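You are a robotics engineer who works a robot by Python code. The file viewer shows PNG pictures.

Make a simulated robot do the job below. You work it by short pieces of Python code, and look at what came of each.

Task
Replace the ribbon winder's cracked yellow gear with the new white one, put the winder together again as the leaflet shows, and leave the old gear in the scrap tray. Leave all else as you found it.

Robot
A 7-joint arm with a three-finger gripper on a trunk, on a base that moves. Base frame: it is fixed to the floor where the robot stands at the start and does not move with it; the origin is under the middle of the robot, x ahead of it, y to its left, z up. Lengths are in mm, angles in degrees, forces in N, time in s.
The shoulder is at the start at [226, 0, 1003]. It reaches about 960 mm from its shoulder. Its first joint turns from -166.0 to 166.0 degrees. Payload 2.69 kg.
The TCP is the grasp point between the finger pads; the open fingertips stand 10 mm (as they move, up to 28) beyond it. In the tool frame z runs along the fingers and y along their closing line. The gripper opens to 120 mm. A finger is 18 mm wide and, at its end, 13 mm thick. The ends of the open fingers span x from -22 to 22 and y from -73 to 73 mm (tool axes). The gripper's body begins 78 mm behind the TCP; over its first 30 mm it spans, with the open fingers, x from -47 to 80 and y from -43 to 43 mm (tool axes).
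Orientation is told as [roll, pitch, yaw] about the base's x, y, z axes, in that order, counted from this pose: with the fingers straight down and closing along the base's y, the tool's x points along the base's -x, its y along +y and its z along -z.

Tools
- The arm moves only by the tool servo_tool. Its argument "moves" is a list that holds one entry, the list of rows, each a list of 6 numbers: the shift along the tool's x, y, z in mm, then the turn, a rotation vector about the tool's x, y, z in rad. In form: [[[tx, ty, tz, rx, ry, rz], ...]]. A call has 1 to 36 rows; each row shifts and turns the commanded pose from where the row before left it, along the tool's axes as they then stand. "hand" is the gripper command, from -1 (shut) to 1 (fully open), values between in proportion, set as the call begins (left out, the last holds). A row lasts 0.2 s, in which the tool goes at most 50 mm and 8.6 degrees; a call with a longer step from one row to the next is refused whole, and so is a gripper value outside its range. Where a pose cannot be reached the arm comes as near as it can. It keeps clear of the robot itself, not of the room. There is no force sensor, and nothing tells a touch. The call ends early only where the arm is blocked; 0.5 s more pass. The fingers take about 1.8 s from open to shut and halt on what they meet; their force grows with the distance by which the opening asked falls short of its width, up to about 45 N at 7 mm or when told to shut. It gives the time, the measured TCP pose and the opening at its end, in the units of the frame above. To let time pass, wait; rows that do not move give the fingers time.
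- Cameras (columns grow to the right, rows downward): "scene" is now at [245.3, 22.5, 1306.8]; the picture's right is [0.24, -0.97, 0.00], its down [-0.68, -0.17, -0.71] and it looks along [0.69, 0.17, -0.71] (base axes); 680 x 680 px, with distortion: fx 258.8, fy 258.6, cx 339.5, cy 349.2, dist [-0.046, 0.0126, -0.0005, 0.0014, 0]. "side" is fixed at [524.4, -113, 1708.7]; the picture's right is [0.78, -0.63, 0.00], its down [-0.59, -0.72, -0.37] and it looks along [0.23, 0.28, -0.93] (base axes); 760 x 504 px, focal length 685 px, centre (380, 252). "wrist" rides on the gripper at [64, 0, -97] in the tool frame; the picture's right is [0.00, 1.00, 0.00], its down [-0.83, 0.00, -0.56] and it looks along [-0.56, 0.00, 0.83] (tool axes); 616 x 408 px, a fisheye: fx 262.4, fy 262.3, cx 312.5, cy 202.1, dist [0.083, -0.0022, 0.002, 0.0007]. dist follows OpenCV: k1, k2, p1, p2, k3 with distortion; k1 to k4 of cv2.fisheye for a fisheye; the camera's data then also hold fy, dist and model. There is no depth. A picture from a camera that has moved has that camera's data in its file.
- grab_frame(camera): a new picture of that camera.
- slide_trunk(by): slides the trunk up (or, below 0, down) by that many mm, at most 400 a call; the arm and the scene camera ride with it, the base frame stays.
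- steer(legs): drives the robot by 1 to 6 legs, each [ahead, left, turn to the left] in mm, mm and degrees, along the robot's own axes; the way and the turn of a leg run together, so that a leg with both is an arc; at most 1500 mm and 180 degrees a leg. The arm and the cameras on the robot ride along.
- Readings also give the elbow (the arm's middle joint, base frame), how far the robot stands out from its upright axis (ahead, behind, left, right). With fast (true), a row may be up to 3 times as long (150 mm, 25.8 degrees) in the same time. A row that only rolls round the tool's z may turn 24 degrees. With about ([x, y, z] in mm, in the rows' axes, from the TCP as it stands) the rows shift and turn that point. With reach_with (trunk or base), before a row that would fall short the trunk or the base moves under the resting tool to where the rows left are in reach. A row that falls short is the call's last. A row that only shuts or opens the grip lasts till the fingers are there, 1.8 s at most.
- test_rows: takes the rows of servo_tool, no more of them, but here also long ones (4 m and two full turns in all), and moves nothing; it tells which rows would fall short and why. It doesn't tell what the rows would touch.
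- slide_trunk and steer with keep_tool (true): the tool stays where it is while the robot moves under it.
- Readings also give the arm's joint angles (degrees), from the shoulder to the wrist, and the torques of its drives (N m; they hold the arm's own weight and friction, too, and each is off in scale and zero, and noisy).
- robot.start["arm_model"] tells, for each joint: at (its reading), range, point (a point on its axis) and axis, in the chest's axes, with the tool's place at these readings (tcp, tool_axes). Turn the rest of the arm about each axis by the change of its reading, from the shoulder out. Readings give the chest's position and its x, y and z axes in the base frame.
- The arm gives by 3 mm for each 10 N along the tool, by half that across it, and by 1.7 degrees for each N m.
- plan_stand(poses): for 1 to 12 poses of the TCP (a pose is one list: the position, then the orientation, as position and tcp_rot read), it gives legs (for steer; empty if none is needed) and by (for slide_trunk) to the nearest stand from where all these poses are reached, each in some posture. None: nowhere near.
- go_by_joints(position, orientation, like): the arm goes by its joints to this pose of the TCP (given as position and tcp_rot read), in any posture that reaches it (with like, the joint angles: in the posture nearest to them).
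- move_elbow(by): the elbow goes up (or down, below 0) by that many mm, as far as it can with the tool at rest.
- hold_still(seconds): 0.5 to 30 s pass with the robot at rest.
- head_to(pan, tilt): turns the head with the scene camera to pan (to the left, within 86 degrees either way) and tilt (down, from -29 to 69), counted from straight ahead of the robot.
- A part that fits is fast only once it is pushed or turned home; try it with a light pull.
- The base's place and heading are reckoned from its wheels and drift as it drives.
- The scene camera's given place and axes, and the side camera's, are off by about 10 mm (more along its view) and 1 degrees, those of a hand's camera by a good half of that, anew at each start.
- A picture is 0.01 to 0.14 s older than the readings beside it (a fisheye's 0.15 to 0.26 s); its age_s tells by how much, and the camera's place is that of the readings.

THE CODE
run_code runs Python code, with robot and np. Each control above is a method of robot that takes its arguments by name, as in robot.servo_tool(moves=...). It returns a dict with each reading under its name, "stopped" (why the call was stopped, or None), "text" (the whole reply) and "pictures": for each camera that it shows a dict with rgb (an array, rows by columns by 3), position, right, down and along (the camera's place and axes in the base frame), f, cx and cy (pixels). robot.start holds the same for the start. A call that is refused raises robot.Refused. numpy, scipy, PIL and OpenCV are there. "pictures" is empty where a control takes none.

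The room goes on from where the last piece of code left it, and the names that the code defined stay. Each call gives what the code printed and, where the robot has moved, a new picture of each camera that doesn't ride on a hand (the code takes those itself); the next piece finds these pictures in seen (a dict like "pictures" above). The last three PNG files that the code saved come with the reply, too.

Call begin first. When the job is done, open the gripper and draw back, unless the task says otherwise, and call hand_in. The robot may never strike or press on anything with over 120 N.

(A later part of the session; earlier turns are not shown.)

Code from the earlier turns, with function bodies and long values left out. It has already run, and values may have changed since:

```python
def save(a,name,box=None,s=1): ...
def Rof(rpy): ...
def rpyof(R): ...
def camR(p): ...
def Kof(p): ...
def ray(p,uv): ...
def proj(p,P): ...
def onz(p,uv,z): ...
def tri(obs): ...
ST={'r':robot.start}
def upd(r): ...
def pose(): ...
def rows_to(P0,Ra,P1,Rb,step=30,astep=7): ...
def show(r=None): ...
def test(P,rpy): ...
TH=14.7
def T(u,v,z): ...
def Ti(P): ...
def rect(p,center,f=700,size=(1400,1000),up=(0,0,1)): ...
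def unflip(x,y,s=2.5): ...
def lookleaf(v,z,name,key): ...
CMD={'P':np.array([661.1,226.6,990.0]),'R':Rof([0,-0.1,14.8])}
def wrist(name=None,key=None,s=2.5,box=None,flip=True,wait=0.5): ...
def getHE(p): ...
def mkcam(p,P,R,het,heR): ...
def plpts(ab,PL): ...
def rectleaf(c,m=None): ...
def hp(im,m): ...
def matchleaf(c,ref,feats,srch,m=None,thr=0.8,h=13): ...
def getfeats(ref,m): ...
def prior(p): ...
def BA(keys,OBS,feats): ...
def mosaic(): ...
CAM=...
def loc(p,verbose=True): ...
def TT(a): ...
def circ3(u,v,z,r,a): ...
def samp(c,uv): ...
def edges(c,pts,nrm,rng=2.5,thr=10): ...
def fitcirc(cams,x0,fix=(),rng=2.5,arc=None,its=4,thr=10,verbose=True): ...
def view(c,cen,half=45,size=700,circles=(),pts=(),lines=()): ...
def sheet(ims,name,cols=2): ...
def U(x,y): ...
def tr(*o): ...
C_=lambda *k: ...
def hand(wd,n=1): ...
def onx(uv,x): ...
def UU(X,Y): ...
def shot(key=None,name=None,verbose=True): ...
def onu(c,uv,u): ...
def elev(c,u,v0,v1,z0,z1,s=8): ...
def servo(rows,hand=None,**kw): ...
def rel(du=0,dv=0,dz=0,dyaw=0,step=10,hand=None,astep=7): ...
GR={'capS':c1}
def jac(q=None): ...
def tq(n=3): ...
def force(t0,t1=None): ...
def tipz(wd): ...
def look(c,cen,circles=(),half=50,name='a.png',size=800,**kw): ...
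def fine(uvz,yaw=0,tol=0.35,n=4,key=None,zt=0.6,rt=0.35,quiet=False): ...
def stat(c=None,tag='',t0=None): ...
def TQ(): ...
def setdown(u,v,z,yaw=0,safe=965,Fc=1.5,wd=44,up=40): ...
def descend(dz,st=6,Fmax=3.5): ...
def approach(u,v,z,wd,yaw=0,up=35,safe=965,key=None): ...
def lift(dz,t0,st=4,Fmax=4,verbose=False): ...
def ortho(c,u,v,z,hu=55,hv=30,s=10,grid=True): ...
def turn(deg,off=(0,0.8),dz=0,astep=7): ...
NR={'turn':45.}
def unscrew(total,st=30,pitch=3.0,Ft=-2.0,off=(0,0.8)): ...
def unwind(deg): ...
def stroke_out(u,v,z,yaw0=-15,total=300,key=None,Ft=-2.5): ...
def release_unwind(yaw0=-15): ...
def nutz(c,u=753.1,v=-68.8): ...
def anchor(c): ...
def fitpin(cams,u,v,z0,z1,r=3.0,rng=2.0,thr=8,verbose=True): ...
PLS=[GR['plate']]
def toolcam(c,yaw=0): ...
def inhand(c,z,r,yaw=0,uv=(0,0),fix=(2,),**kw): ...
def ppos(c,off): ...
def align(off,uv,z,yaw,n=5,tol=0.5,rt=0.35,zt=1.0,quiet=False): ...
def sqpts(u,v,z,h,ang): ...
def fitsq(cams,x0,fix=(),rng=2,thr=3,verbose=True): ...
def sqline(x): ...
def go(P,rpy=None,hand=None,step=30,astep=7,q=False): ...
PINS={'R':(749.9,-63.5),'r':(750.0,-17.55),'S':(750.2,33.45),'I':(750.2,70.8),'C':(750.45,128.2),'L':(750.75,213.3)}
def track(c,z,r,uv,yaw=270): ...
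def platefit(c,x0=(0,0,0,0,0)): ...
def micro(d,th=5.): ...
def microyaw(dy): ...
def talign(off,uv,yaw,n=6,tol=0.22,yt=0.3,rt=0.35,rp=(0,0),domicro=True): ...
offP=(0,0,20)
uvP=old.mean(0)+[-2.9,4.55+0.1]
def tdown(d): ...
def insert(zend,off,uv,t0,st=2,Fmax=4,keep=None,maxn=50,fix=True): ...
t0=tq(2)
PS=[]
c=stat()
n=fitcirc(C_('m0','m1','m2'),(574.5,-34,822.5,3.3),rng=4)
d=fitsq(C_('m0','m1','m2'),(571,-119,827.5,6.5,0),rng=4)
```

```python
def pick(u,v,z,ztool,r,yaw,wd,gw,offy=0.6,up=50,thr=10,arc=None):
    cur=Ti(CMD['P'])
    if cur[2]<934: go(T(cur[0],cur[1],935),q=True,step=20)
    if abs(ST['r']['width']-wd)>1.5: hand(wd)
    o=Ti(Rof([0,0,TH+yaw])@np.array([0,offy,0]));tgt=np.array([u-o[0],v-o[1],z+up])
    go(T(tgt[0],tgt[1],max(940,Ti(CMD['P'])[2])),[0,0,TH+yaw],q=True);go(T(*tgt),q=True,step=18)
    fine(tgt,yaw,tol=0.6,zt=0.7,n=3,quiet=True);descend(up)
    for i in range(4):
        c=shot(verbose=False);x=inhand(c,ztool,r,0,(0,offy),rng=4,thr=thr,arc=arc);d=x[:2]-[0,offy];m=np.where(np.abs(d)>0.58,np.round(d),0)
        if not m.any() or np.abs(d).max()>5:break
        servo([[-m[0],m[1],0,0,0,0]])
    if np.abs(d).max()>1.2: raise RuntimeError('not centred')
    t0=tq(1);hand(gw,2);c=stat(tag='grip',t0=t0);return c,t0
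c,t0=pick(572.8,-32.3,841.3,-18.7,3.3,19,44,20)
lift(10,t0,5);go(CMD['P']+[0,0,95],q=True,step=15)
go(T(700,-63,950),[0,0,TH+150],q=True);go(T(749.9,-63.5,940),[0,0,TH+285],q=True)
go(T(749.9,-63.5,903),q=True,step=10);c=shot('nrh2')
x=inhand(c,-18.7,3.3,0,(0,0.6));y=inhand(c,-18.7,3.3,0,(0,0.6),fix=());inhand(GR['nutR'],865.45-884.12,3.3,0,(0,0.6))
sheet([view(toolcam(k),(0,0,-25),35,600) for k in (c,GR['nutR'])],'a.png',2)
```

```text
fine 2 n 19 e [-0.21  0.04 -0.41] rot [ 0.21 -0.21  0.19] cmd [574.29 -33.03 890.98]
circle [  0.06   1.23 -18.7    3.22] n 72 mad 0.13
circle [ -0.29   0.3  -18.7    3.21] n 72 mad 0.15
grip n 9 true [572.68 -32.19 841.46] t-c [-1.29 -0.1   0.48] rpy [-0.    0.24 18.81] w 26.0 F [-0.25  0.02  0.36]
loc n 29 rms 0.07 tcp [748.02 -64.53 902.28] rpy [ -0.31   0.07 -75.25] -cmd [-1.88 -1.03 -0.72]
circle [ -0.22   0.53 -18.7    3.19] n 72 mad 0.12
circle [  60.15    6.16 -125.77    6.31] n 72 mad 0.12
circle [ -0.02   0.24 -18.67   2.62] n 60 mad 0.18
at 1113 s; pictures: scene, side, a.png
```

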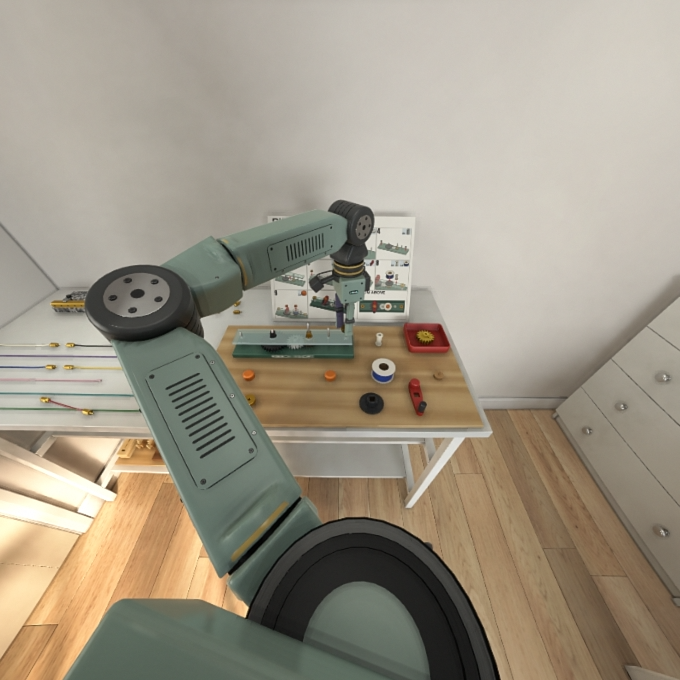

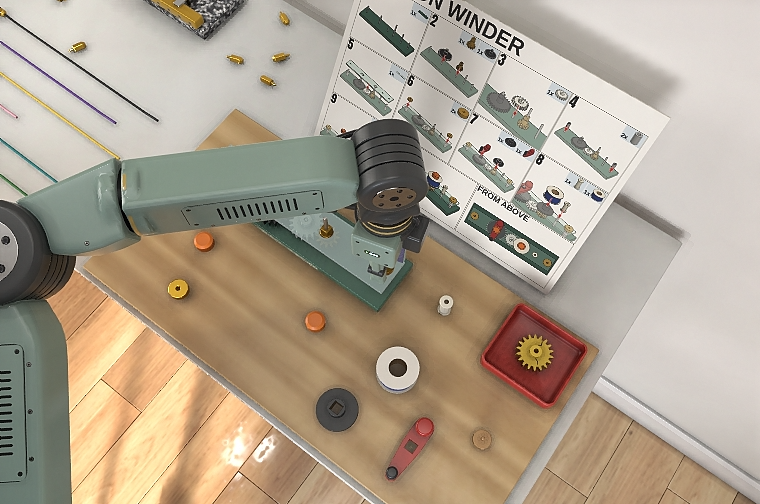

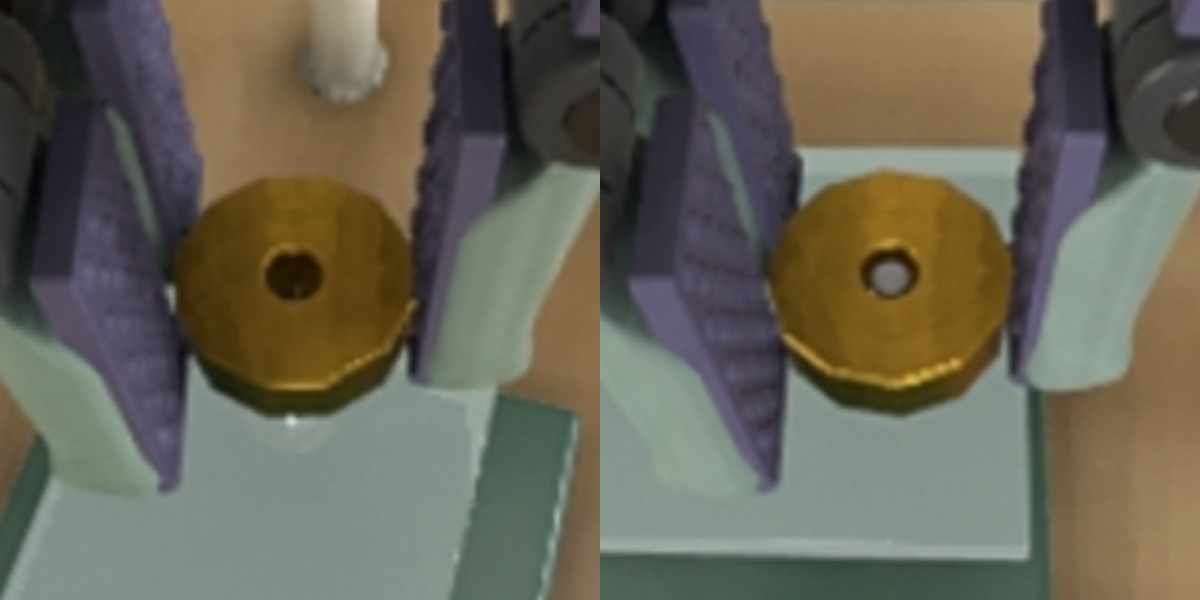

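```python
offN=(0.22,0.53,30);uvN=np.array(PINS['R'])
tdown(3);c=talign(offN,uvN,285,tol=0.3,yt=0.6)
t0=tq(2);c,F=insert(883,offN,uvN,t0,st=1.5,Fmax=2.5)
look(c,(*uvN,862),[],35,size=600)
```

```text
talign 0 n 26 e [1.54 0.55] rot(tool) [-0.31 -0.03 -0.28] z 899.1
 talign 1 n 26 e [-0.49 -0.19] rot(tool) [-0.23 -0.08 -0.18] z 898.8
 talign 2 n 27 e [0.21 0.94] rot(tool) [-0.34 -0.13 -0.26] z 899.1
 talign 3 n 26 e [0.11 0.02] rot(tool) [-0.25 -0.11 -0.24] z 898.7
  z 897.5 e [ 0.07 -0.03] F [-0.   0.1 -0.2] n 25 rpy [ -0.24   0.09 -75.27] tq7 -0.04
  z 896.3 e [ 0.03 -0.94] F [ 0.1 -0.2 -0. ] n 24 rpy [ -0.21   0.06 -75.28] tq7 -0.05
   fix [-1.  0.]
  z 894.0 e [-0.31  0.3 ] F [-1.5  2.2  0.2] n 24 rpy [ -0.25   0.19 -75.29] tq7 -0.04
  z 893.4 e [-0.27  0.3 ] F [-0.8  3.   1.3] n 24 rpy [ -0.17   0.23 -75.29] tq7 -0.05
  z 892.0 e [0.11 0.38] F [-0.3  3.   1.2] n 23 rpy [ -0.14   0.22 -75.3 ] tq7 -0.04
  z 889.8 e [0.04 0.18] F [ 0.2  0.8 -0.5] n 23 rpy [ -0.19   0.1  -75.32] tq7 -0.03
  z 888.6 e [ 0.05 -0.29] F [-0.3  2.6  0.2] n 22 rpy [ -0.17   0.15 -75.31] tq7 -0.05
  z 888.5 e [ 0.03 -0.28] F [-0.2  3.   2.3] n 22 rpy [ -0.14   0.13 -75.32] tq7 -0.07
   yield [1. 0.]
  z 888.3 e [ 0.04 -0.19] F [0.3 1.  6.2] n 22 rpy [ -0.03   0.01 -75.32] tq7 -0.03
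at 1130 s; pictures: scene, side, a.png
```

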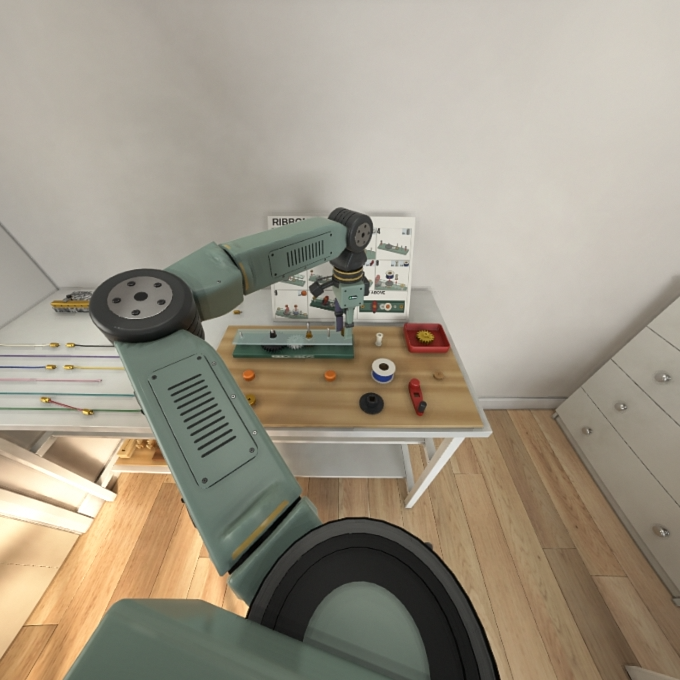

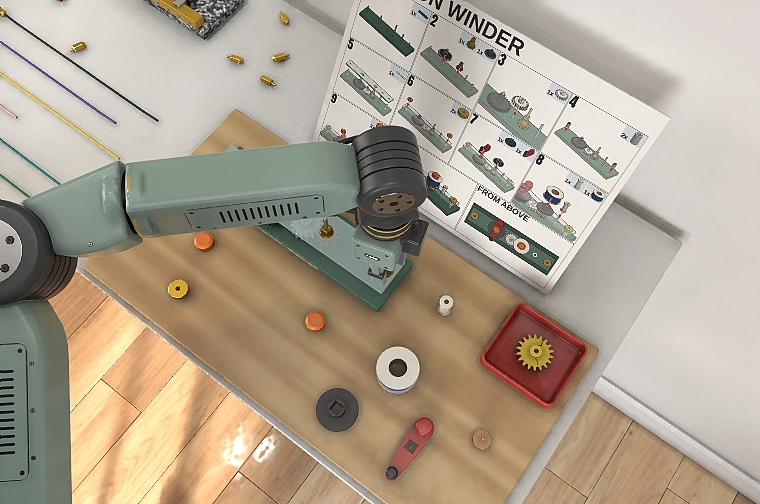

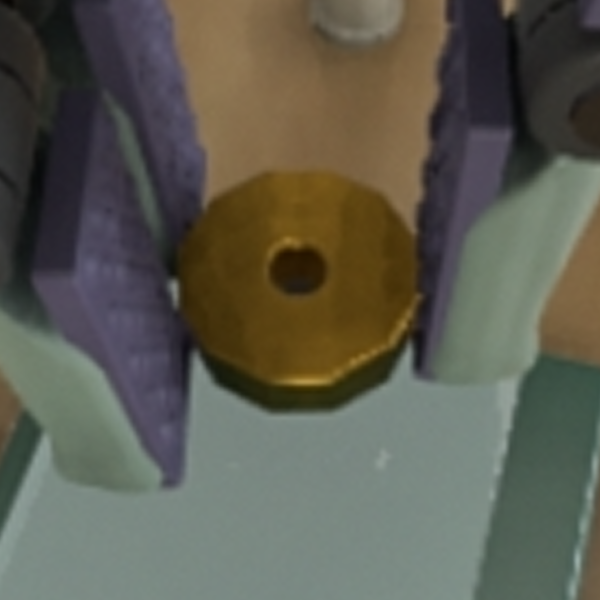

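```python
NR['in']=0
def screw(total,t0,off,Ft=2.5,st=30,tmax=0.3):
    log=[];zs=Ti(CMD['P'])[2];done=0
    while done<total-0.1:
        s=min(st if NR['in']<1290 else 10,total-done)
        F=force(t0);dz=-s/360+np.clip((F[2]-Ft)*0.15,-0.4,0.5)*min(1,s/20)
        turn(-s,off,dz,astep=8 if s>10 else 5);done+=s;NR['in']+=s;upd(robot.hold_still(seconds=0.5));F=force(t0);t7=TQ()[6]-t0[6]
        log.append('%d:%.1f F%s t%.2f'%(NR['in'],Ti(CMD['P'])[2]-zs,F.round(1),t7))
        if t7>tmax: print(log);print('TIGHT');return True
    print(log);return False
def rewind(deg):
    n=int(np.ceil(abs(deg)/20));servo([[0,0,0,0,0,-float(np.radians(deg/n))]]*n)
tdown(-1)
tight=screw(300,t0,offN[:2]);c=stat(t0=t0)
rel(dz=0.8);hand(40);c=shot('ni0');print(fitcirc([c],(*uvN,868.7,3.3),fix=(0,)))
look(c,(*uvN,862),[],35,size=600)
```

```text
['30:0.1 F[0.6 1.4 4.1] t0.05', '60:0.2 F[4.6 0.7 1.4] t0.03', '90:-0.0 F[ 5.1 -1.3  2.8] t0.04', '120:-0.0 F[ 3.8 -3.7  2.6] t0.03', '150:-0.1 F[ 3.5 -3.   2.5] t0.00', '180:-0.2 F[ 3.8 -2.8  0.5] t0.08', '210:-0.6 F[ 0.3 -1.2  2.8] t0.03', '240:-0.6 F[ 0.8 -1.   0.7] t0.05', '270:-1.0 F[ 0.9 -0.8  3.1] t0.04', '300:-0.9 F[0.7 1.3 2.7] t0.05']
 n 33 true [749.6  -63.79 887.75] t-c [-2.01 -1.35  1.2 ] rpy [ -0.05   0.18 -15.2 ] w 26.0 F [0.49 1.57 2.64]
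loc n 36 rms 0.09 tcp [750.73 -63.86 887.01] rpy [ -0.1    0.3  -15.21] -cmd [-0.88 -1.43 -0.34]
circle [749.9  -63.34 868.98   3.2 ] n 72 mad 0.13
[749.9  -63.34 868.98   3.2 ]
at 1148 s; pictures: scene, side, a.png
```

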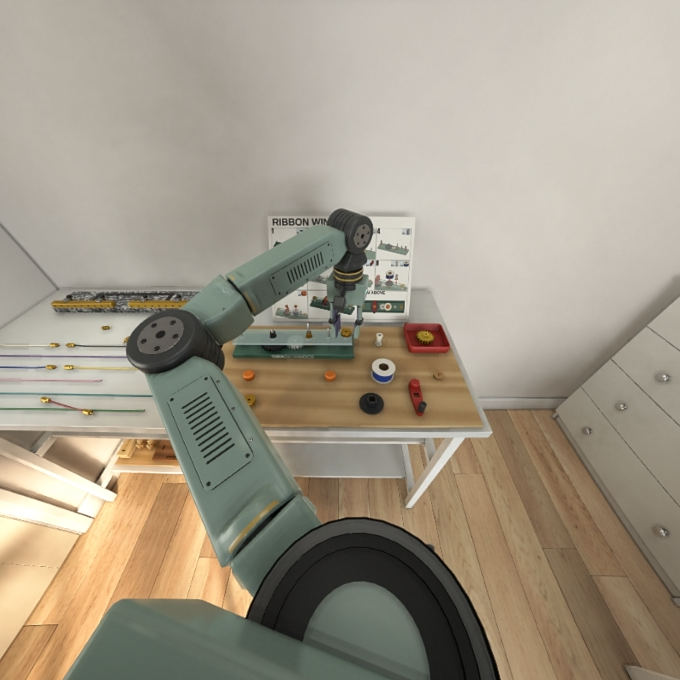

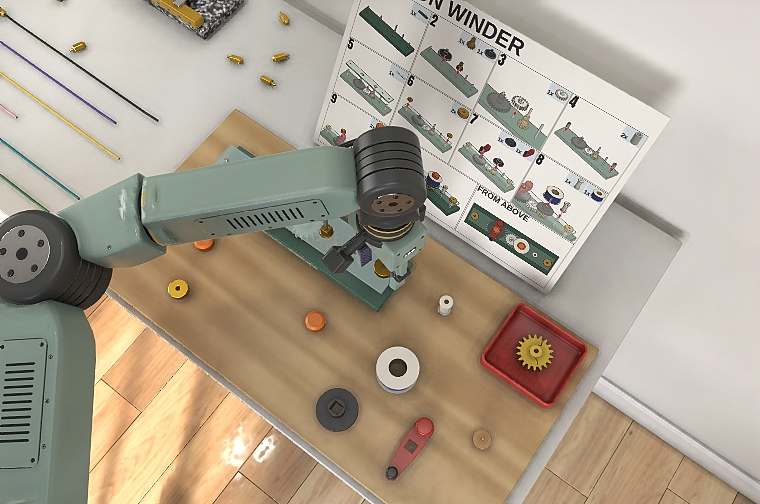

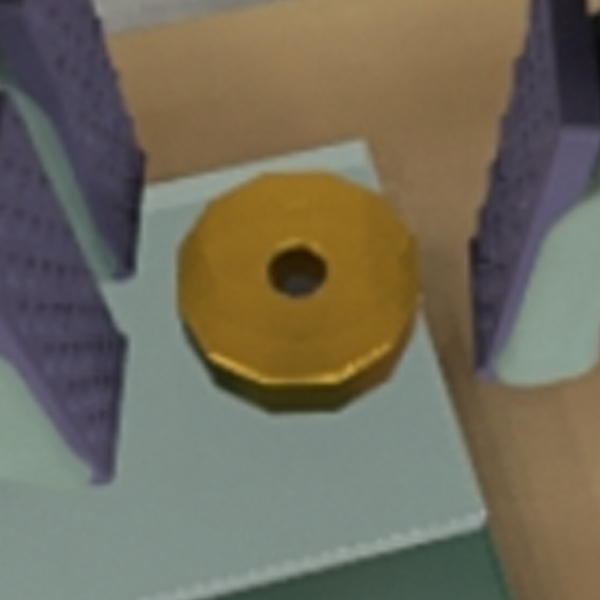

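```python
def stroke_in(uv,yaw1,total=300):
    rewind(total);o=Ti(Rof([0,0,TH+yaw1])@np.array([0,0.55,0]));z=888.2-NR['in']/360
    c=fine((uv[0]-o[0],uv[1]-o[1],max(z,884.3)),yaw1,n=3,tol=0.55,quiet=True,zt=0.8,rt=0.5)
    t0=tq(1);hand(20,2);c=stat(tag='grip',t0=t0);x=inhand(c,-18.7,3.3,0,(0,0.55),verbose=False);print('in hand',x)
    tight=screw(total,t0,(0,0.55));return tight,t0
for k in range(4):
    tight,t0=stroke_in(uvN,285)
    c=stat(t0=t0)
    if tight:break
    rel(dz=0.7);hand(40);c=shot(verbose=False);print('nut',fitcirc([c],(*uvN,869.5-NR['in']/360,3.3),fix=(0,),verbose=False))
look(c,(*uvN,862),[],35,size=600)
```

```text
fine 1 n 21 e [0.11 0.38 0.76] rot [ 0.09 -0.    0.32] cmd [751.06 -62.27 887.83]
grip n 22 true [749.42 -64.49 886.59] t-c [-1.64 -2.22 -1.24] rpy [ -0.08  -0.06 -75.36] w 26.5 F [-0.16 -0.79 -0.24]
in hand [ -0.5    0.66 -18.7    3.2 ]
['330:-0.5 F[ 0.8 -2.6 -0.9] t0.01', '360:-1.0 F[ 1.6 -2.6  0.9] t0.04', '390:-1.3 F[ 2.5 -1.   0.7] t0.01', '420:-1.7 F[ 3.3 -2.3  0.5] t0.02', '450:-2.0 F[ 3.7 -0.1  0.5] t0.03', '480:-2.4 F[ 4.5 -0.1  2.3] t0.04', '510:-2.5 F[5.3 0.7 2.3] t0.04', '540:-2.6 F[4.4 0.4 2.1] t0.00', '570:-2.8 F[5.2 0.7 0.7] t-0.01', '600:-3.1 F[ 4.7 -1.3  0.2] t0.01']
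 n 34 true [750.83 -64.47 886.05] t-c [-0.62 -1.81  1.35] rpy [  0.18   0.11 -15.07] w 26.5 F [ 4.89 -1.36  0.15]
nut [749.9  -63.14 867.97   3.23]
 fine 1 n 21 e [-0.22  0.3   0.07] rot [-0.05 -0.2   0.4 ] cmd [750.47 -62.52 887.27]
grip n 21 true [749.19 -64.18 886.35] t-c [-1.28 -1.66 -0.92] rpy [ -0.29   0.24 -75.39] w 26.5 F [-3.01  0.01 -0.15]
in hand [ -0.6    0.88 -18.7    3.23]
['630:-0.5 F[1.  0.4 1.7] t-0.05', '660:-0.7 F[ 1.4  0.4 -0.9] t0.00', '690:-1.2 F[ 2.4 -0.4 -1.3] t-0.05', '720:-1.7 F[6.1 0.2 0.9] t0.03', '750:-2.0 F[6.5 0.1 0.1] t-0.01', '780:-2.4 F[6.8 0.1 2.4] t0.04', '810:-2.5 F[4.6 0.9 2.6] t0.05', '840:-2.6 F[ 3.8 -1.   0.6] t0.03', '870:-2.9 F[1.7 1.  0.5] t0.05', '900:-3.3 F[5.  1.4 0.6] t0.02']
 n 34 true [750.08 -64.42 885.79] t-c [-0.78 -1.51  1.85] rpy [  0.11   0.26 -15.2 ] w 26.5 F [4.78 1.42 0.62]
nut [749.9  -63.26 866.81   3.25]
 fine 1 n 21 e [ 0.01  0.1  -0.18] rot [ 0.03 -0.12  0.  ] cmd [750.86 -62.12 886.02]
grip n 21 true [749.72 -63.38 885.91] t-c [-1.14 -1.25 -0.12] rpy [ -0.04  -0.02 -75.07] w 25.6 F [ 3.31 -0.02 -0.21]
in hand [ -0.58   0.1  -18.7    3.18]
['930:-0.5 F[1.4 0.2 2.3] t-0.01', '960:-0.6 F[1.9 0.4 1.8] t0.00', '990:-0.8 F[ 3.1 -2.4  1.2] t0.07', '1020:-1.1 F[ 3.2 -1.6  1.1] t0.01', '1050:-1.4 F[ 0.5 -1.9  0.9] t-0.01', '1080:-1.7 F[ 0.9 -1.9  2.4] t-0.03', '1110:-1.8 F[1.6 0.9 1. ] t0.03', '1140:-2.1 F[0.2 1.  2.4] t0.03', '1170:-2.2 F[1.3 2.7 0.7] t0.04', '1200:-2.5 F[1.2 1.2 2.4] t0.04']
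 n 34 true [750.32 -63.44 885.29] t-c [-0.92 -0.93  1.81] rpy [  0.06   0.37 -15.47] w 25.6 F [1.71 1.21 2.18]
nut [749.9  -63.   866.13   3.28]
 fine 1 n 21 e [-0.24  0.09 -0.03] rot [ 0.1  -0.07  0.22] cmd [751.11 -62.46 884.87]
grip n 21 true [749.31 -63.97 884.87] t-c [-1.79 -1.51 -0.  ] rpy [ -0.19   0.03 -75.29] w 26.4 F [-2.92 -0.09 -0.19]
in hand [ -0.71   0.77 -18.7    3.26]
['1230:-0.5 F[-2.3  0.4  1.4] t0.03', '1260:-0.7 F[-1.   0.4  1.2] t0.03', '1290:-1.0 F[2.1 0.2 1. ] t0.03', '1300:-1.2 F[2.9 0.1 0.8] t-0.01', '1310:-1.3 F[3.3 0.4 0.7] t0.00', '1320:-1.5 F[3.5 0.4 3.1] t0.00', '1330:-1.5 F[3.6 0.5 2.9] t0.00', '1340:-1.5 F[0.4 0.5 2.7] t0.06', '1350:-1.5 F[3.6 0.4 1.2] t0.05', '1360:-1.6 F[3.9 1.1 3.3] t-0.01', '1370:-1.6 F[4.5 0.4 3. ] t-0.01', '1380:-1.5 F[3.7 0.7 2.7] t0.08', '1390:-1.6 F[4.4 0.9 2.5] t0.07', '1400:-1.6 F[8.1 0.7 2.8] t0.05', '1410:-1.6 F[7.2 0.6 2.5] t0.08', '1420:-1.6 F[4.3 0.9 2.1] t0.06', '1430:-1.7 F[ 4.9 -1.1  1.9] t0.07', '1440:-1.7 F[ 6.8 -1.7  0.4] t0.06', '1450:-1.9 F[ 7.  -1.5  2.6] t0.00', '1460:-1.9 F[ 4.5 -1.   3.1] t0.10', '1470:-1.9 F[ 5.  -0.9  2.5] t0.11', '1480:-2.0 F[ 4.7 -1.3  2.2] t0.11', '1490:-2.0 F[ 1.9 -1.2  2. ] t0.13', '1500:-2.1 F[ 4.4 -1.2  0.4] t0.12']
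 n 33 true [750.59 -64.12 884.15] t-c [-0.91 -1.27  1.35] rpy [ -0.18  -0.11 -14.98] w 26.4 F [ 4.37 -1.45  0.4 ]
nut [749.9  -62.8  866.19   2.77]
at 1265 s; pictures: scene, side, a.png
```

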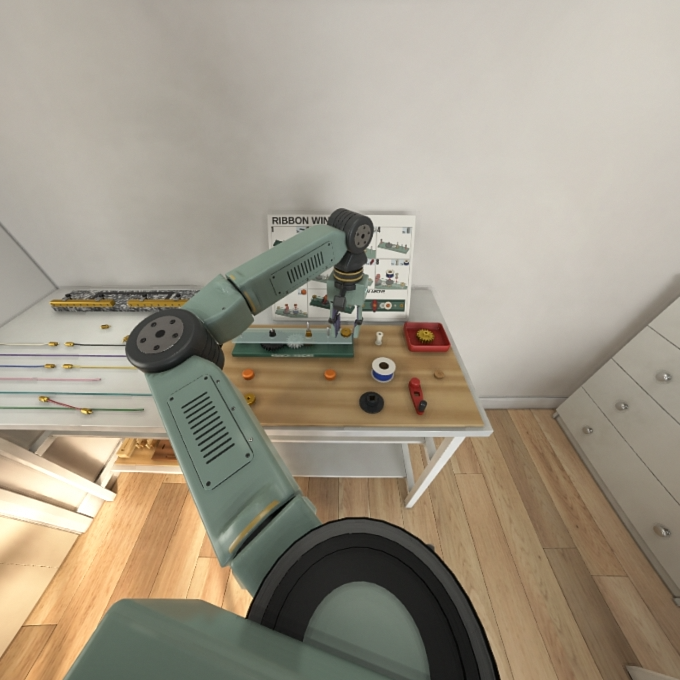

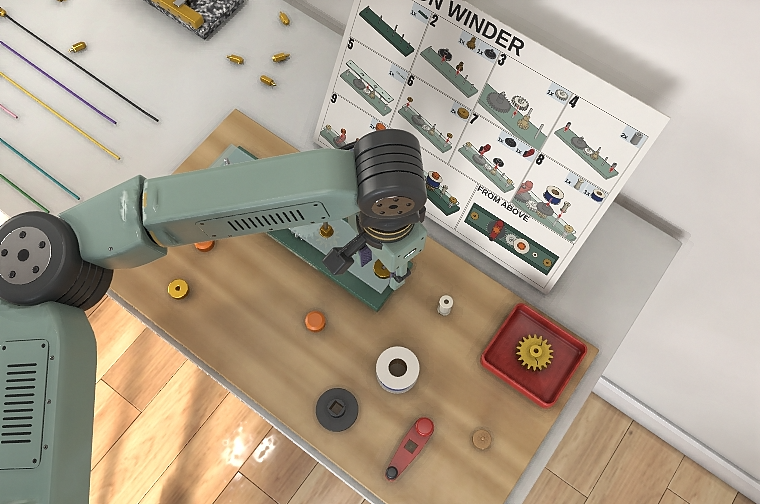

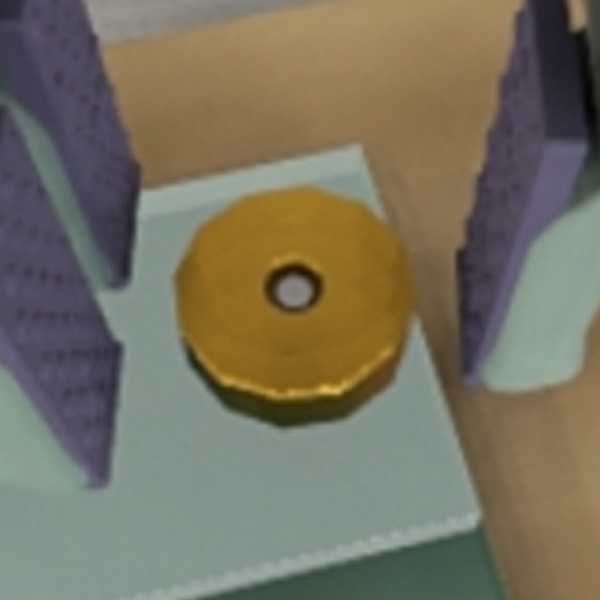

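```python
def nutphase(c,uv,z=865.3):
    a=np.radians(np.arange(0,360,1.));rs=np.arange(11.5,15.6,0.1)
    P=TT(np.stack([uv[0]+rs[None]*np.cos(a)[:,None],uv[1]+rs[None]*np.sin(a)[:,None],np.full((len(a),len(rs)),z)],-1))
    g=samp(c,proj(c,P.reshape(-1,3)).reshape(len(a),len(rs),2));y=(g[...,0]-g[...,2]);y=np.clip(y/np.median(y[:,:5]),0,1).sum(1)
    d=Ti(c['position'])[:2]-uv;w=np.cos(a-np.arctan2(d[1],d[0]))<-0.55
    A=np.c_[np.cos(12*a),np.sin(12*a),a*0+1,np.cos(a),np.sin(a),np.cos(2*a),np.sin(2*a)][w];k=np.linalg.lstsq(A,y[w],rcond=None)[0]
    return round(np.degrees(np.arctan2(k[1],k[0]))/12%30,1)
print('orig phase',nutphase(CAM['n0'],np.array([753.1,-68.7])),'now',nutphase(c,uvN+[0,0.4]))
ph=nutphase(c,uvN+[0,0.4]);yaw1=ph+15+60
rewind(yaw1+15);o=Ti(Rof([0,0,TH+yaw1])@np.array([0,0.55,0]))
c=fine((uvN[0]-o[0],uvN[1]+0.2-o[1],884.3),yaw1,n=3,tol=0.55,quiet=True,zt=0.8,rt=0.5)
t0=tq(2);hand(0,2);c=stat(tag='grip',t0=t0);print(nutphase(c,uvN+[0,0.3]));cs=[c]
for i in range(14):
    turn(-5,(0,0.55));c=shot(verbose=False);t7=tq(2)[6]-t0[6];cs.append(c)
    print('yaw %.1f'%(rpyof(c['R'])[2]-TH),'cmd %.1f'%(rpyof(CMD['R'])[2]-TH),'phase',nutphase(c,uvN+[0,0.3]),'t7 %.2f'%t7,'w',ST['r']['width'],'F',force(t0).round(1),'z %.1f'%Ti(c['P'])[2])
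    if t7>0.35:break
sheet([ortho(x,*uvN,865.3,20,20,12) for x in (cs[0],cs[len(cs)//2],cs[-1])],'a.png',3)
```

```text
orig phase 5.5 now 10.4
 fine 2 n 36 e [-0.47 -0.79 -0.64] rot [-0.21  0.14 -0.02] cmd [751.05 -63.83 883.87]
grip n 41 true [750.44 -62.29 884.75] t-c [-0.61  1.53  0.88] rpy [-0.11 -0.21 85.35] w 26.2 F [-1.95  0.9  -0.41]
10.8
yaw 80.6 cmd 80.4 phase 5.9 t7 0.12 w 26.2 F [-0.5  2.9 -0.1] z 884.7
yaw 75.7 cmd 75.4 phase 1.7 t7 0.09 w 26.2 F [-0.1  2.6 -0.4] z 884.6
yaw 70.4 cmd 70.4 phase 26.1 t7 0.09 w 26.2 F [ 0.   2.8 -0.2] z 884.6
yaw 65.5 cmd 65.4 phase 21.2 t7 0.09 w 26.2 F [2.8 3.  1.5] z 884.7
yaw 60.5 cmd 60.4 phase 16.9 t7 0.08 w 26.2 F [ 3.2  2.8 -0.5] z 884.7
yaw 55.6 cmd 55.4 phase 11.7 t7 0.08 w 26.2 F [ 3.   2.7 -0.6] z 884.7
yaw 50.7 cmd 50.4 phase 7.0 t7 0.11 w 26.2 F [ 2.7  3.  -0.5] z 884.6
yaw 45.5 cmd 45.4 phase 1.9 t7 0.10 w 26.2 F [ 2.9  3.  -0.6] z 884.6
yaw 40.7 cmd 40.4 phase 27.6 t7 0.09 w 26.5 F [ 3.   2.8 -0.6] z 884.5
yaw 35.4 cmd 35.4 phase 22.5 t7 0.12 w 26.5 F [ 3.6  0.5 -0.5] z 884.3
yaw 30.5 cmd 30.4 phase 17.2 t7 0.13 w 26.5 F [ 0.5 -0.1 -0.3] z 884.3
yaw 25.6 cmd 25.4 phase 12.4 t7 0.09 w 26.5 F [ 1.  -0.3 -0.3] z 884.2
yaw 20.6 cmd 20.4 phase 7.3 t7 0.14 w 26.5 F [ 0.8  0.2 -0.3] z 884.2
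yaw 15.6 cmd 15.4 phase 2.1 t7 0.15 w 26.5 F [ 1.1 -0.  -0.2] z 884.0
at 1300 s; pictures: scene, side, a.png
```

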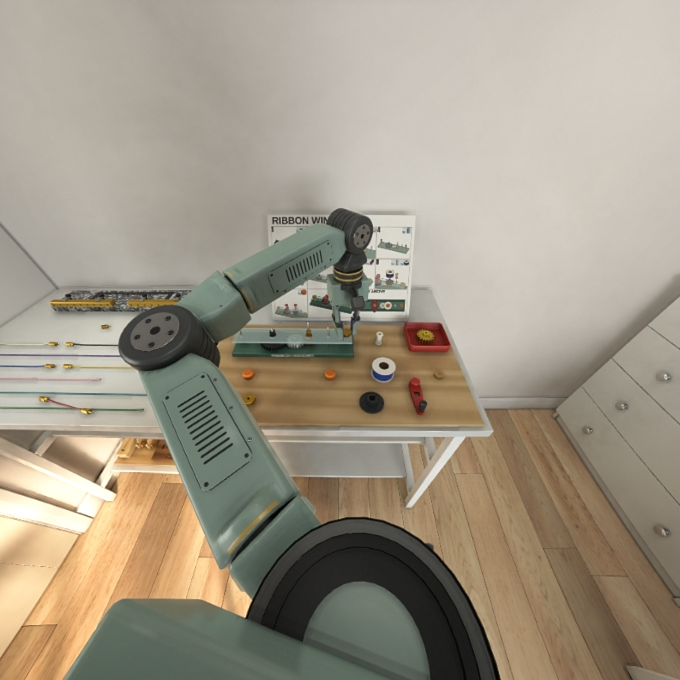

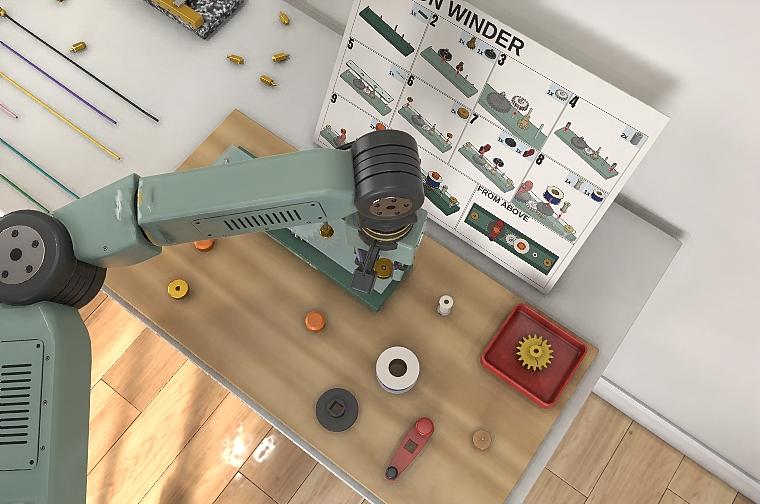

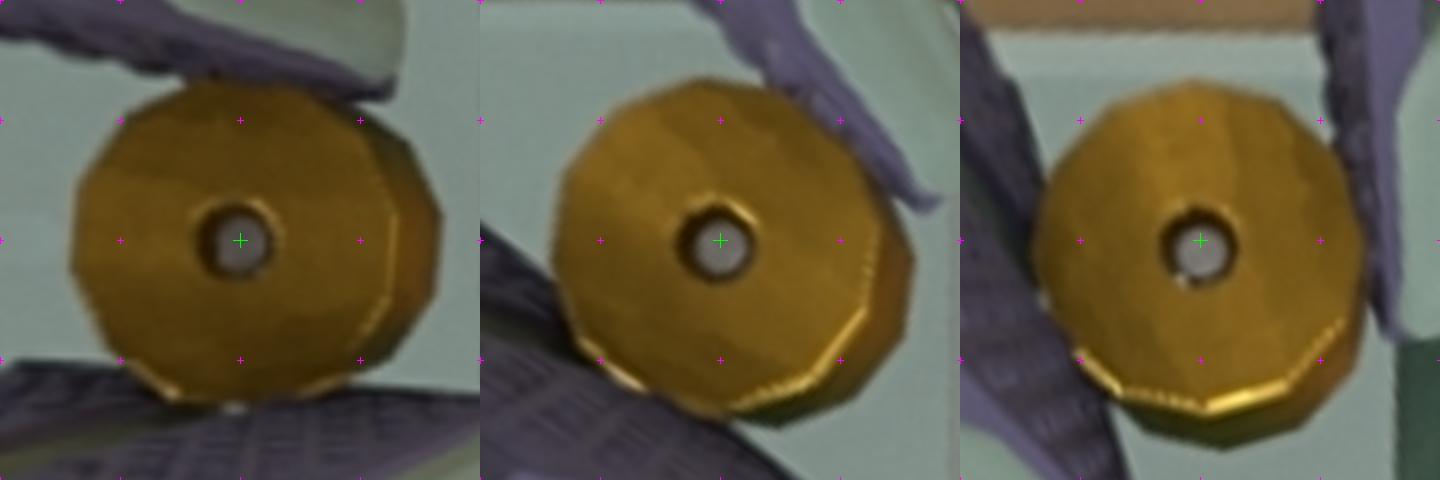

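```python
def snug(n,uv,t0,tmax=0.3,st=5):
    for i in range(n):
        turn(-st,(0,0.55));c=shot(verbose=False);t7=tq(2)[6]-t0[6]
        print('yaw %.1f'%(rpyof(c['R'])[2]-TH),'cmd %.1f'%(rpyof(CMD['R'])[2]-TH),'phase',nutphase(c,uv),'t7 %.2f'%t7,'w',ST['r']['width'],'F',force(t0).round(1),'z %.1f'%Ti(c['P'])[2],'j7',ST['r']['joint angles'][6])
        if t7>tmax:break
    return c
c=snug(8,uvN+[0,0.3],t0)
look(c,(*uvN,862),[],35,size=600)
```

```text
yaw 10.8 cmd 10.4 phase 28.4 t7 0.14 w 26.5 F [ 3.9 -0.2 -0.7] z 884.1 j7 121.1
yaw 5.5 cmd 5.4 phase 27.6 t7 0.08 w 26.5 F [ 1.2  0.2 -0.8] z 884.0 j7 126.3
yaw 0.6 cmd 0.4 phase 26.8 t7 0.14 w 26.5 F [ 0.9  0.2 -0.8] z 884.0 j7 131.2
yaw -4.3 cmd -4.6 phase 24.3 t7 0.12 w 26.5 F [ 0.3  0.1 -0.6] z 884.0 j7 136.0
yaw -9.5 cmd -9.6 phase 25.2 t7 0.14 w 26.5 F [-2.3  0.2 -0.7] z 883.9 j7 141.2
yaw -14.6 cmd -14.6 phase 24.0 t7 0.15 w 26.5 F [-2.5  0.2 -1. ] z 883.8 j7 146.2
yaw -19.4 cmd -19.6 phase 25.2 t7 0.15 w 26.5 F [-2.6  0.3 -1.1] z 883.9 j7 151.1
yaw -24.3 cmd -24.6 phase 25.7 t7 0.12 w 26.3 F [-2.4  2.8 -0.9] z 884.3 j7 156.0
at 1317 s; pictures: scene, side, a.png
```

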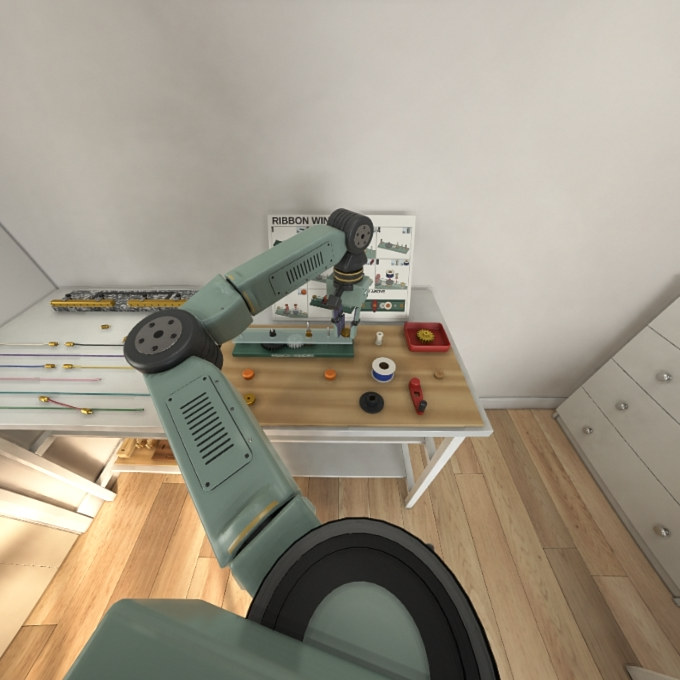

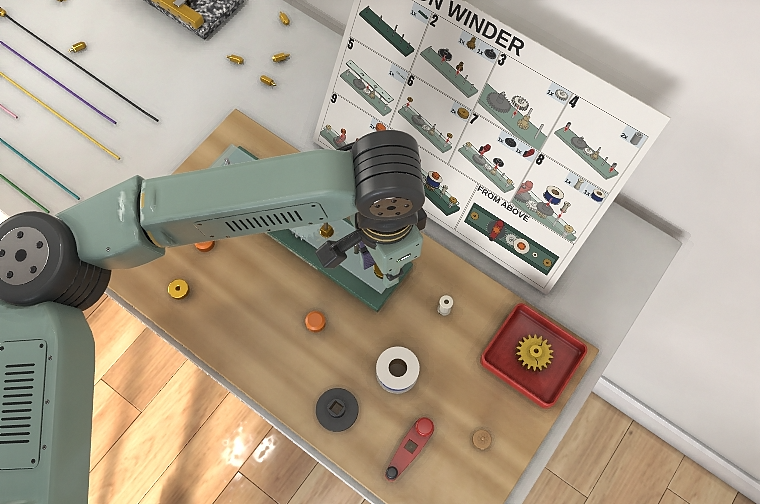

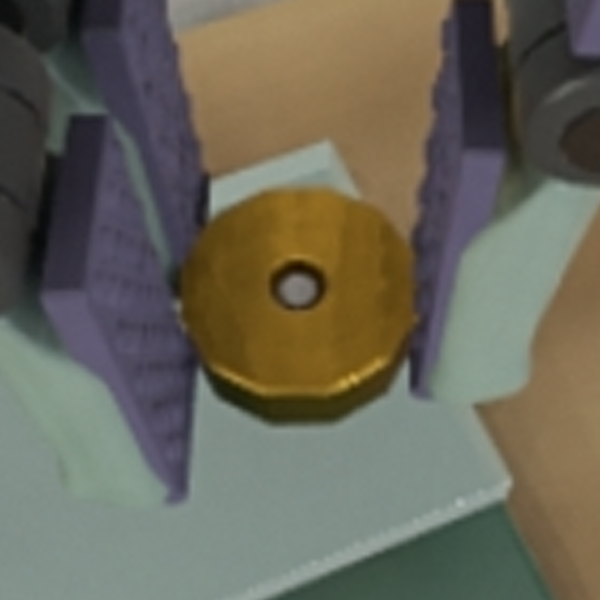

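```python
hand(40);c=shot('nRend');ims=[ortho(c,*uvN,865.3,20,20,12),ortho(CAM['n0'],753.1,-68.7,865.3,20,20,12)]
lift(30,TQ(),10);go(CMD['P']+[0,0,45],q=True,step=20)
go(T(620,154,960),[0,0,TH+15],q=True);hand(120)
go(T(620,154,900),q=True);shot('m3');go(T(572,154,892),q=True);shot('m4');go(T(572,110,892),q=True);shot('m5')
n=fitcirc(C_('m3','m4','m5'),(572,155,822.6,3.3),rng=5);ph=nutphase(CAM['m4'],n[:2],822.4);print(ph)
sheet(ims+[ortho(CAM['m4'],*n[:3],20,20,12)],'a.png',3)
```

```text
loc n 42 rms 0.06 tcp [750.36 -64.94 884.23] rpy [  0.24  -0.33 -24.98] -cmd [ 0.08 -0.65  0.37]
loc n 18 rms 0.04 tcp [620.08 154.97 901.46] rpy [ 0.24 -0.06 14.85] -cmd [0.08 0.97 1.46]
loc n 21 rms 0.04 tcp [570.8  154.62 893.1 ] rpy [ 0.23  0.04 14.79] -cmd [-1.2   0.62  1.1 ]
loc n 28 rms 0.04 tcp [570.21 110.98 893.04] rpy [ 0.27  0.01 14.86] -cmd [-1.79  0.98  1.04]
circle [571.58 155.92 820.96   3.21] n 202 mad 0.15
0.5
at 1329 s; pictures: scene, side, a.png
```

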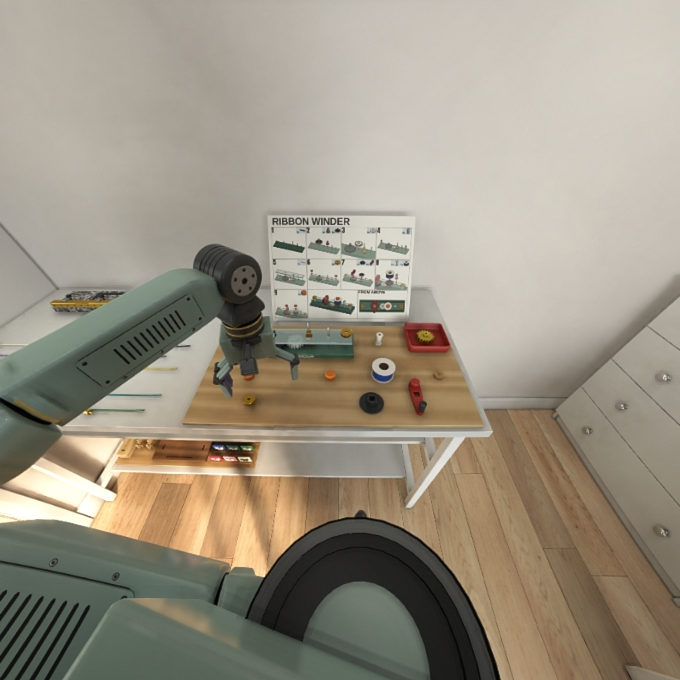

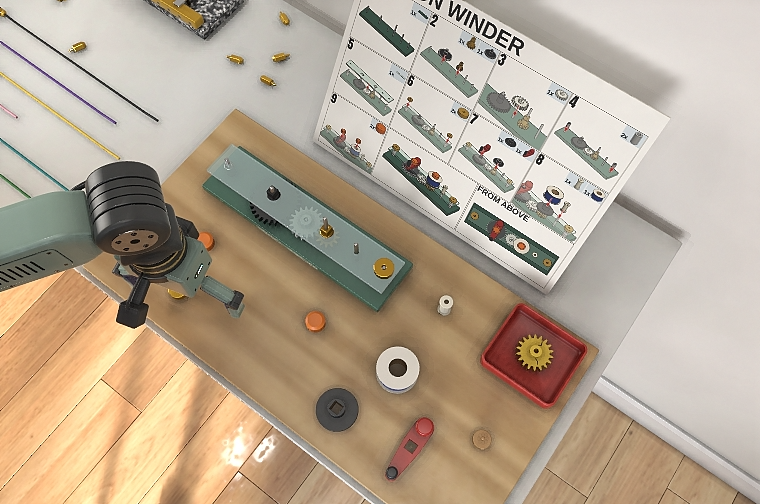

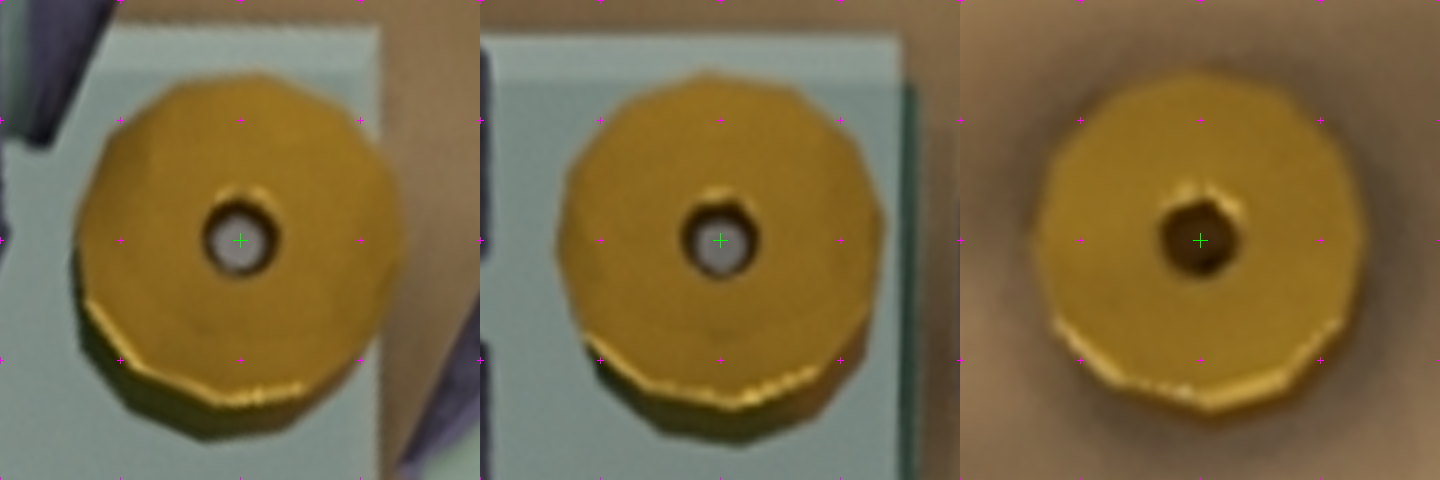

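```python
c,t0=pick(571.5,155.8,840.8,-18.7,3.3,17,44,20)
lift(10,t0,5);go(CMD['P']+[0,0,95],q=True,step=15)
go(T(700,200,950),[0,0,TH+165],q=True);go(T(750.7,213.3,940),[0,0,TH+318],q=True)
go(T(750.7,213.3,901),q=True,step=10);c=shot('nlh2')
x=inhand(c,-18.7,3.3,0,(0,0.6));inhand(c,-19,13.6,0,(0,0.6),arc=(150,210));inhand(CAM['nrh2'],-19,13.6,0,(0,0.6),arc=(150,210),fix=(2,3))
sheet([view(toolcam(k),(0,0,-25),35,600) for k in (c,CAM['nrh2'])],'a.png',2)
```

```text
fine 1 n 26 e [-0.53  0.15 -0.65] rot [-0.1  -0.07  0.19] cmd [571.86 154.77 890.35]
circle [ -1.24   0.38 -18.7    3.23] n 72 mad 0.13
circle [ -0.31   0.1  -18.7    3.2 ] n 72 mad 0.13
grip n 8 true [570.91 155.03 840.81] t-c [0.   0.55 0.46] rpy [ 0.08  0.09 16.92] w 25.7 F [-0.1  -0.11  0.17]
loc n 24 rms 0.04 tcp [751.22 213.46 900.44] rpy [ -0.16   0.33 -42.16] -cmd [ 0.52  0.16 -0.56]
circle [ -0.33   0.65 -18.7    3.18] n 72 mad 0.13
circle [ -1.58   0.57 -19.    14.85] n 13 mad 0.12
circle [ -0.23   0.67 -19.    13.6 ] n 13 mad 0.14
at 1360 s; pictures: scene, side, a.png
```

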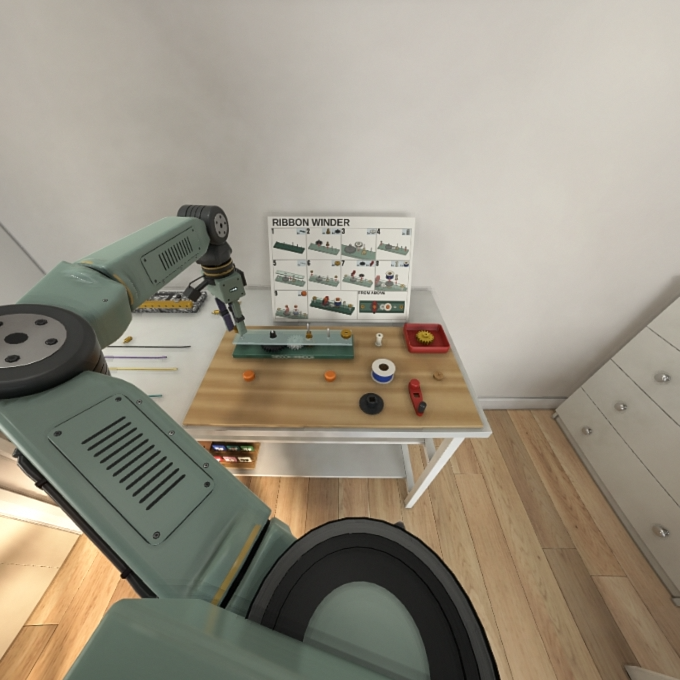

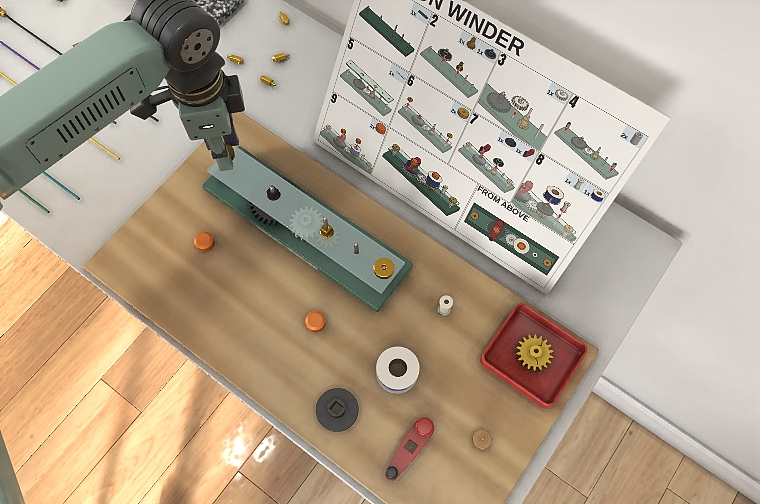

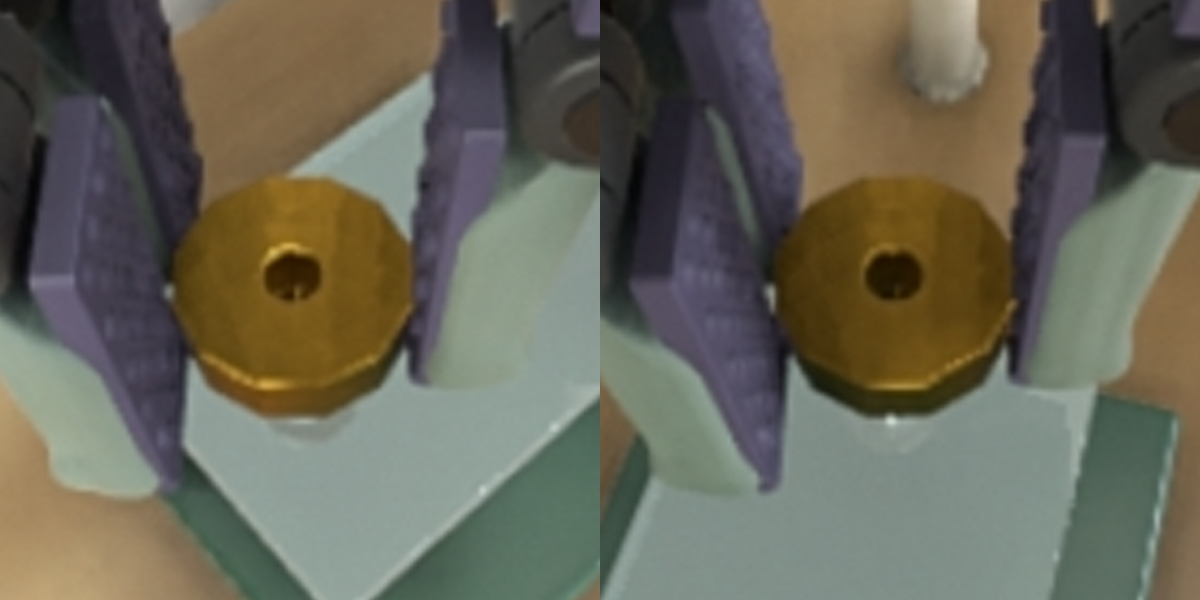

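```python
offN=(0.33,0.62,30);uvN=np.array(PINS['L'])+[0,0.1]
c=talign(offN,uvN,318,tol=0.3,yt=0.6)
t0=tq(2);c,F=insert(883,offN,uvN,t0,st=1.5,Fmax=2.8)
z=Ti(c['P'])[2]
if z<889.6:
    NR['in']=0
    if F[2]>5:tdown(-1)
    tight=screw(300,t0,offN[:2]);c=stat(t0=t0)
    rel(dz=0.8);hand(40);c=shot('ni1');print(fitcirc([c],(*uvN,868.7,3.3),fix=(0,)))
look(c,(*uvN,862),[],35,size=600)
```

```text
talign 0 n 25 e [-0.41 -0.87] rot(tool) [-0.18 -0.33 -0.16] z 900.7
 talign 1 n 23 e [0.39 0.25] rot(tool) [-0.12 -0.26 -0.17] z 900.2
 talign 2 n 23 e [0.83 0.6 ] rot(tool) [-0.15 -0.28 -0.08] z 900.6
 talign 3 n 24 e [ 0.75 -0.46] rot(tool) [-0.21 -0.35 -0.09] z 900.6
 talign 4 n 25 e [-0.75 -0.64] rot(tool) [-0.23 -0.35 -0.13] z 900.6
 talign 5 n 24 e [-0.65  0.88] rot(tool) [-0.17  0.4  -0.03] z 900.4
  z 899.4 e [-0.7   0.71] F [ 0.1  0.  -0.4] n 24 rpy [ -0.25  -0.34 -42.04] tq7 -0.04
   fix [1. 0.]
  z 897.8 e [ 0.52 -0.24] F [-0.  -0.  -0.1] n 24 rpy [ -0.25  -0.34 -42.08] tq7 -0.05
  z 896.4 e [-0.51 -0.44] F [-0.1  0.1 -0.5] n 24 rpy [ -0.2   -0.4  -42.11] tq7 -0.04
  z 895.1 e [-0.59 -0.4 ] F [-0.2  0.  -0.1] n 24 rpy [ -0.19  -0.43 -42.11] tq7 -0.05
   fix [ 0. -1.]
  z 893.3 e [0.2  0.56] F [0.1 0.6 0.2] n 23 rpy [ -0.11  -0.49 -42.11] tq7 -0.04
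  z 892.2 e [0.29 0.46] F [0.2 2.7 0.1] n 24 rpy [ -0.1   -0.31 -42.09] tq7 -0.05
  z 889.5 e [ 0.67 -0.12] F [ 0.4  2.4 -2.9] n 25 rpy [ -0.2   -0.21 -42.03] tq7 -0.05
  z 889.0 e [0.53 0.4 ] F [0.1 3.2 0.4] n 24 rpy [ -0.06  -0.32 -42.03] tq7 -0.04
  z 888.8 e [0.42 0.44] F [0.1 3.5 1.8] n 24 rpy [ -0.04  -0.38 -42.04] tq7 -0.03
  z 888.7 e [0.38 0.45] F [-0.5  1.6  5.4] n 24 rpy [ -0.06  -0.45 -42.07] tq7 -0.03
['30:-0.0 F[3.7 4.1 3.8] t0.05', '60:0.1 F[4.  4.3 2.9] t-0.02', '90:0.0 F[5.1 4.7 2.5] t0.02', '120:-0.0 F[7.  3.2 0.5] t0.05', '150:-0.4 F[5.  3.2 2. ] t-0.02', '180:-0.6 F[6.  3.8 2.2] t0.00', '210:-0.7 F[5.3 0.7 0.3] t0.04', '240:-1.1 F[3.7 1.4 2.8] t0.02', '270:-1.2 F[3.6 2.9 2. ] t0.01', '300:-1.3 F[4.5 3.6 2.3] t0.02']
 n 32 true [750.18 212.64 887.87] t-c [-0.32  0.47  2.19] rpy [-0.26 -0.2  17.78] w 25.7 F [4.55 3.64 2.45]
loc n 29 rms 0.03 tcp [750.12 212.48 886.77] rpy [-0.3  -0.21 17.83] -cmd [-0.38  0.31  0.3 ]
circle [750.75 213.28 867.97   3.3 ] n 72 mad 0.13
[750.75 213.28 867.97   3.3 ]
at 1398 s; pictures: scene, side, a.png
```

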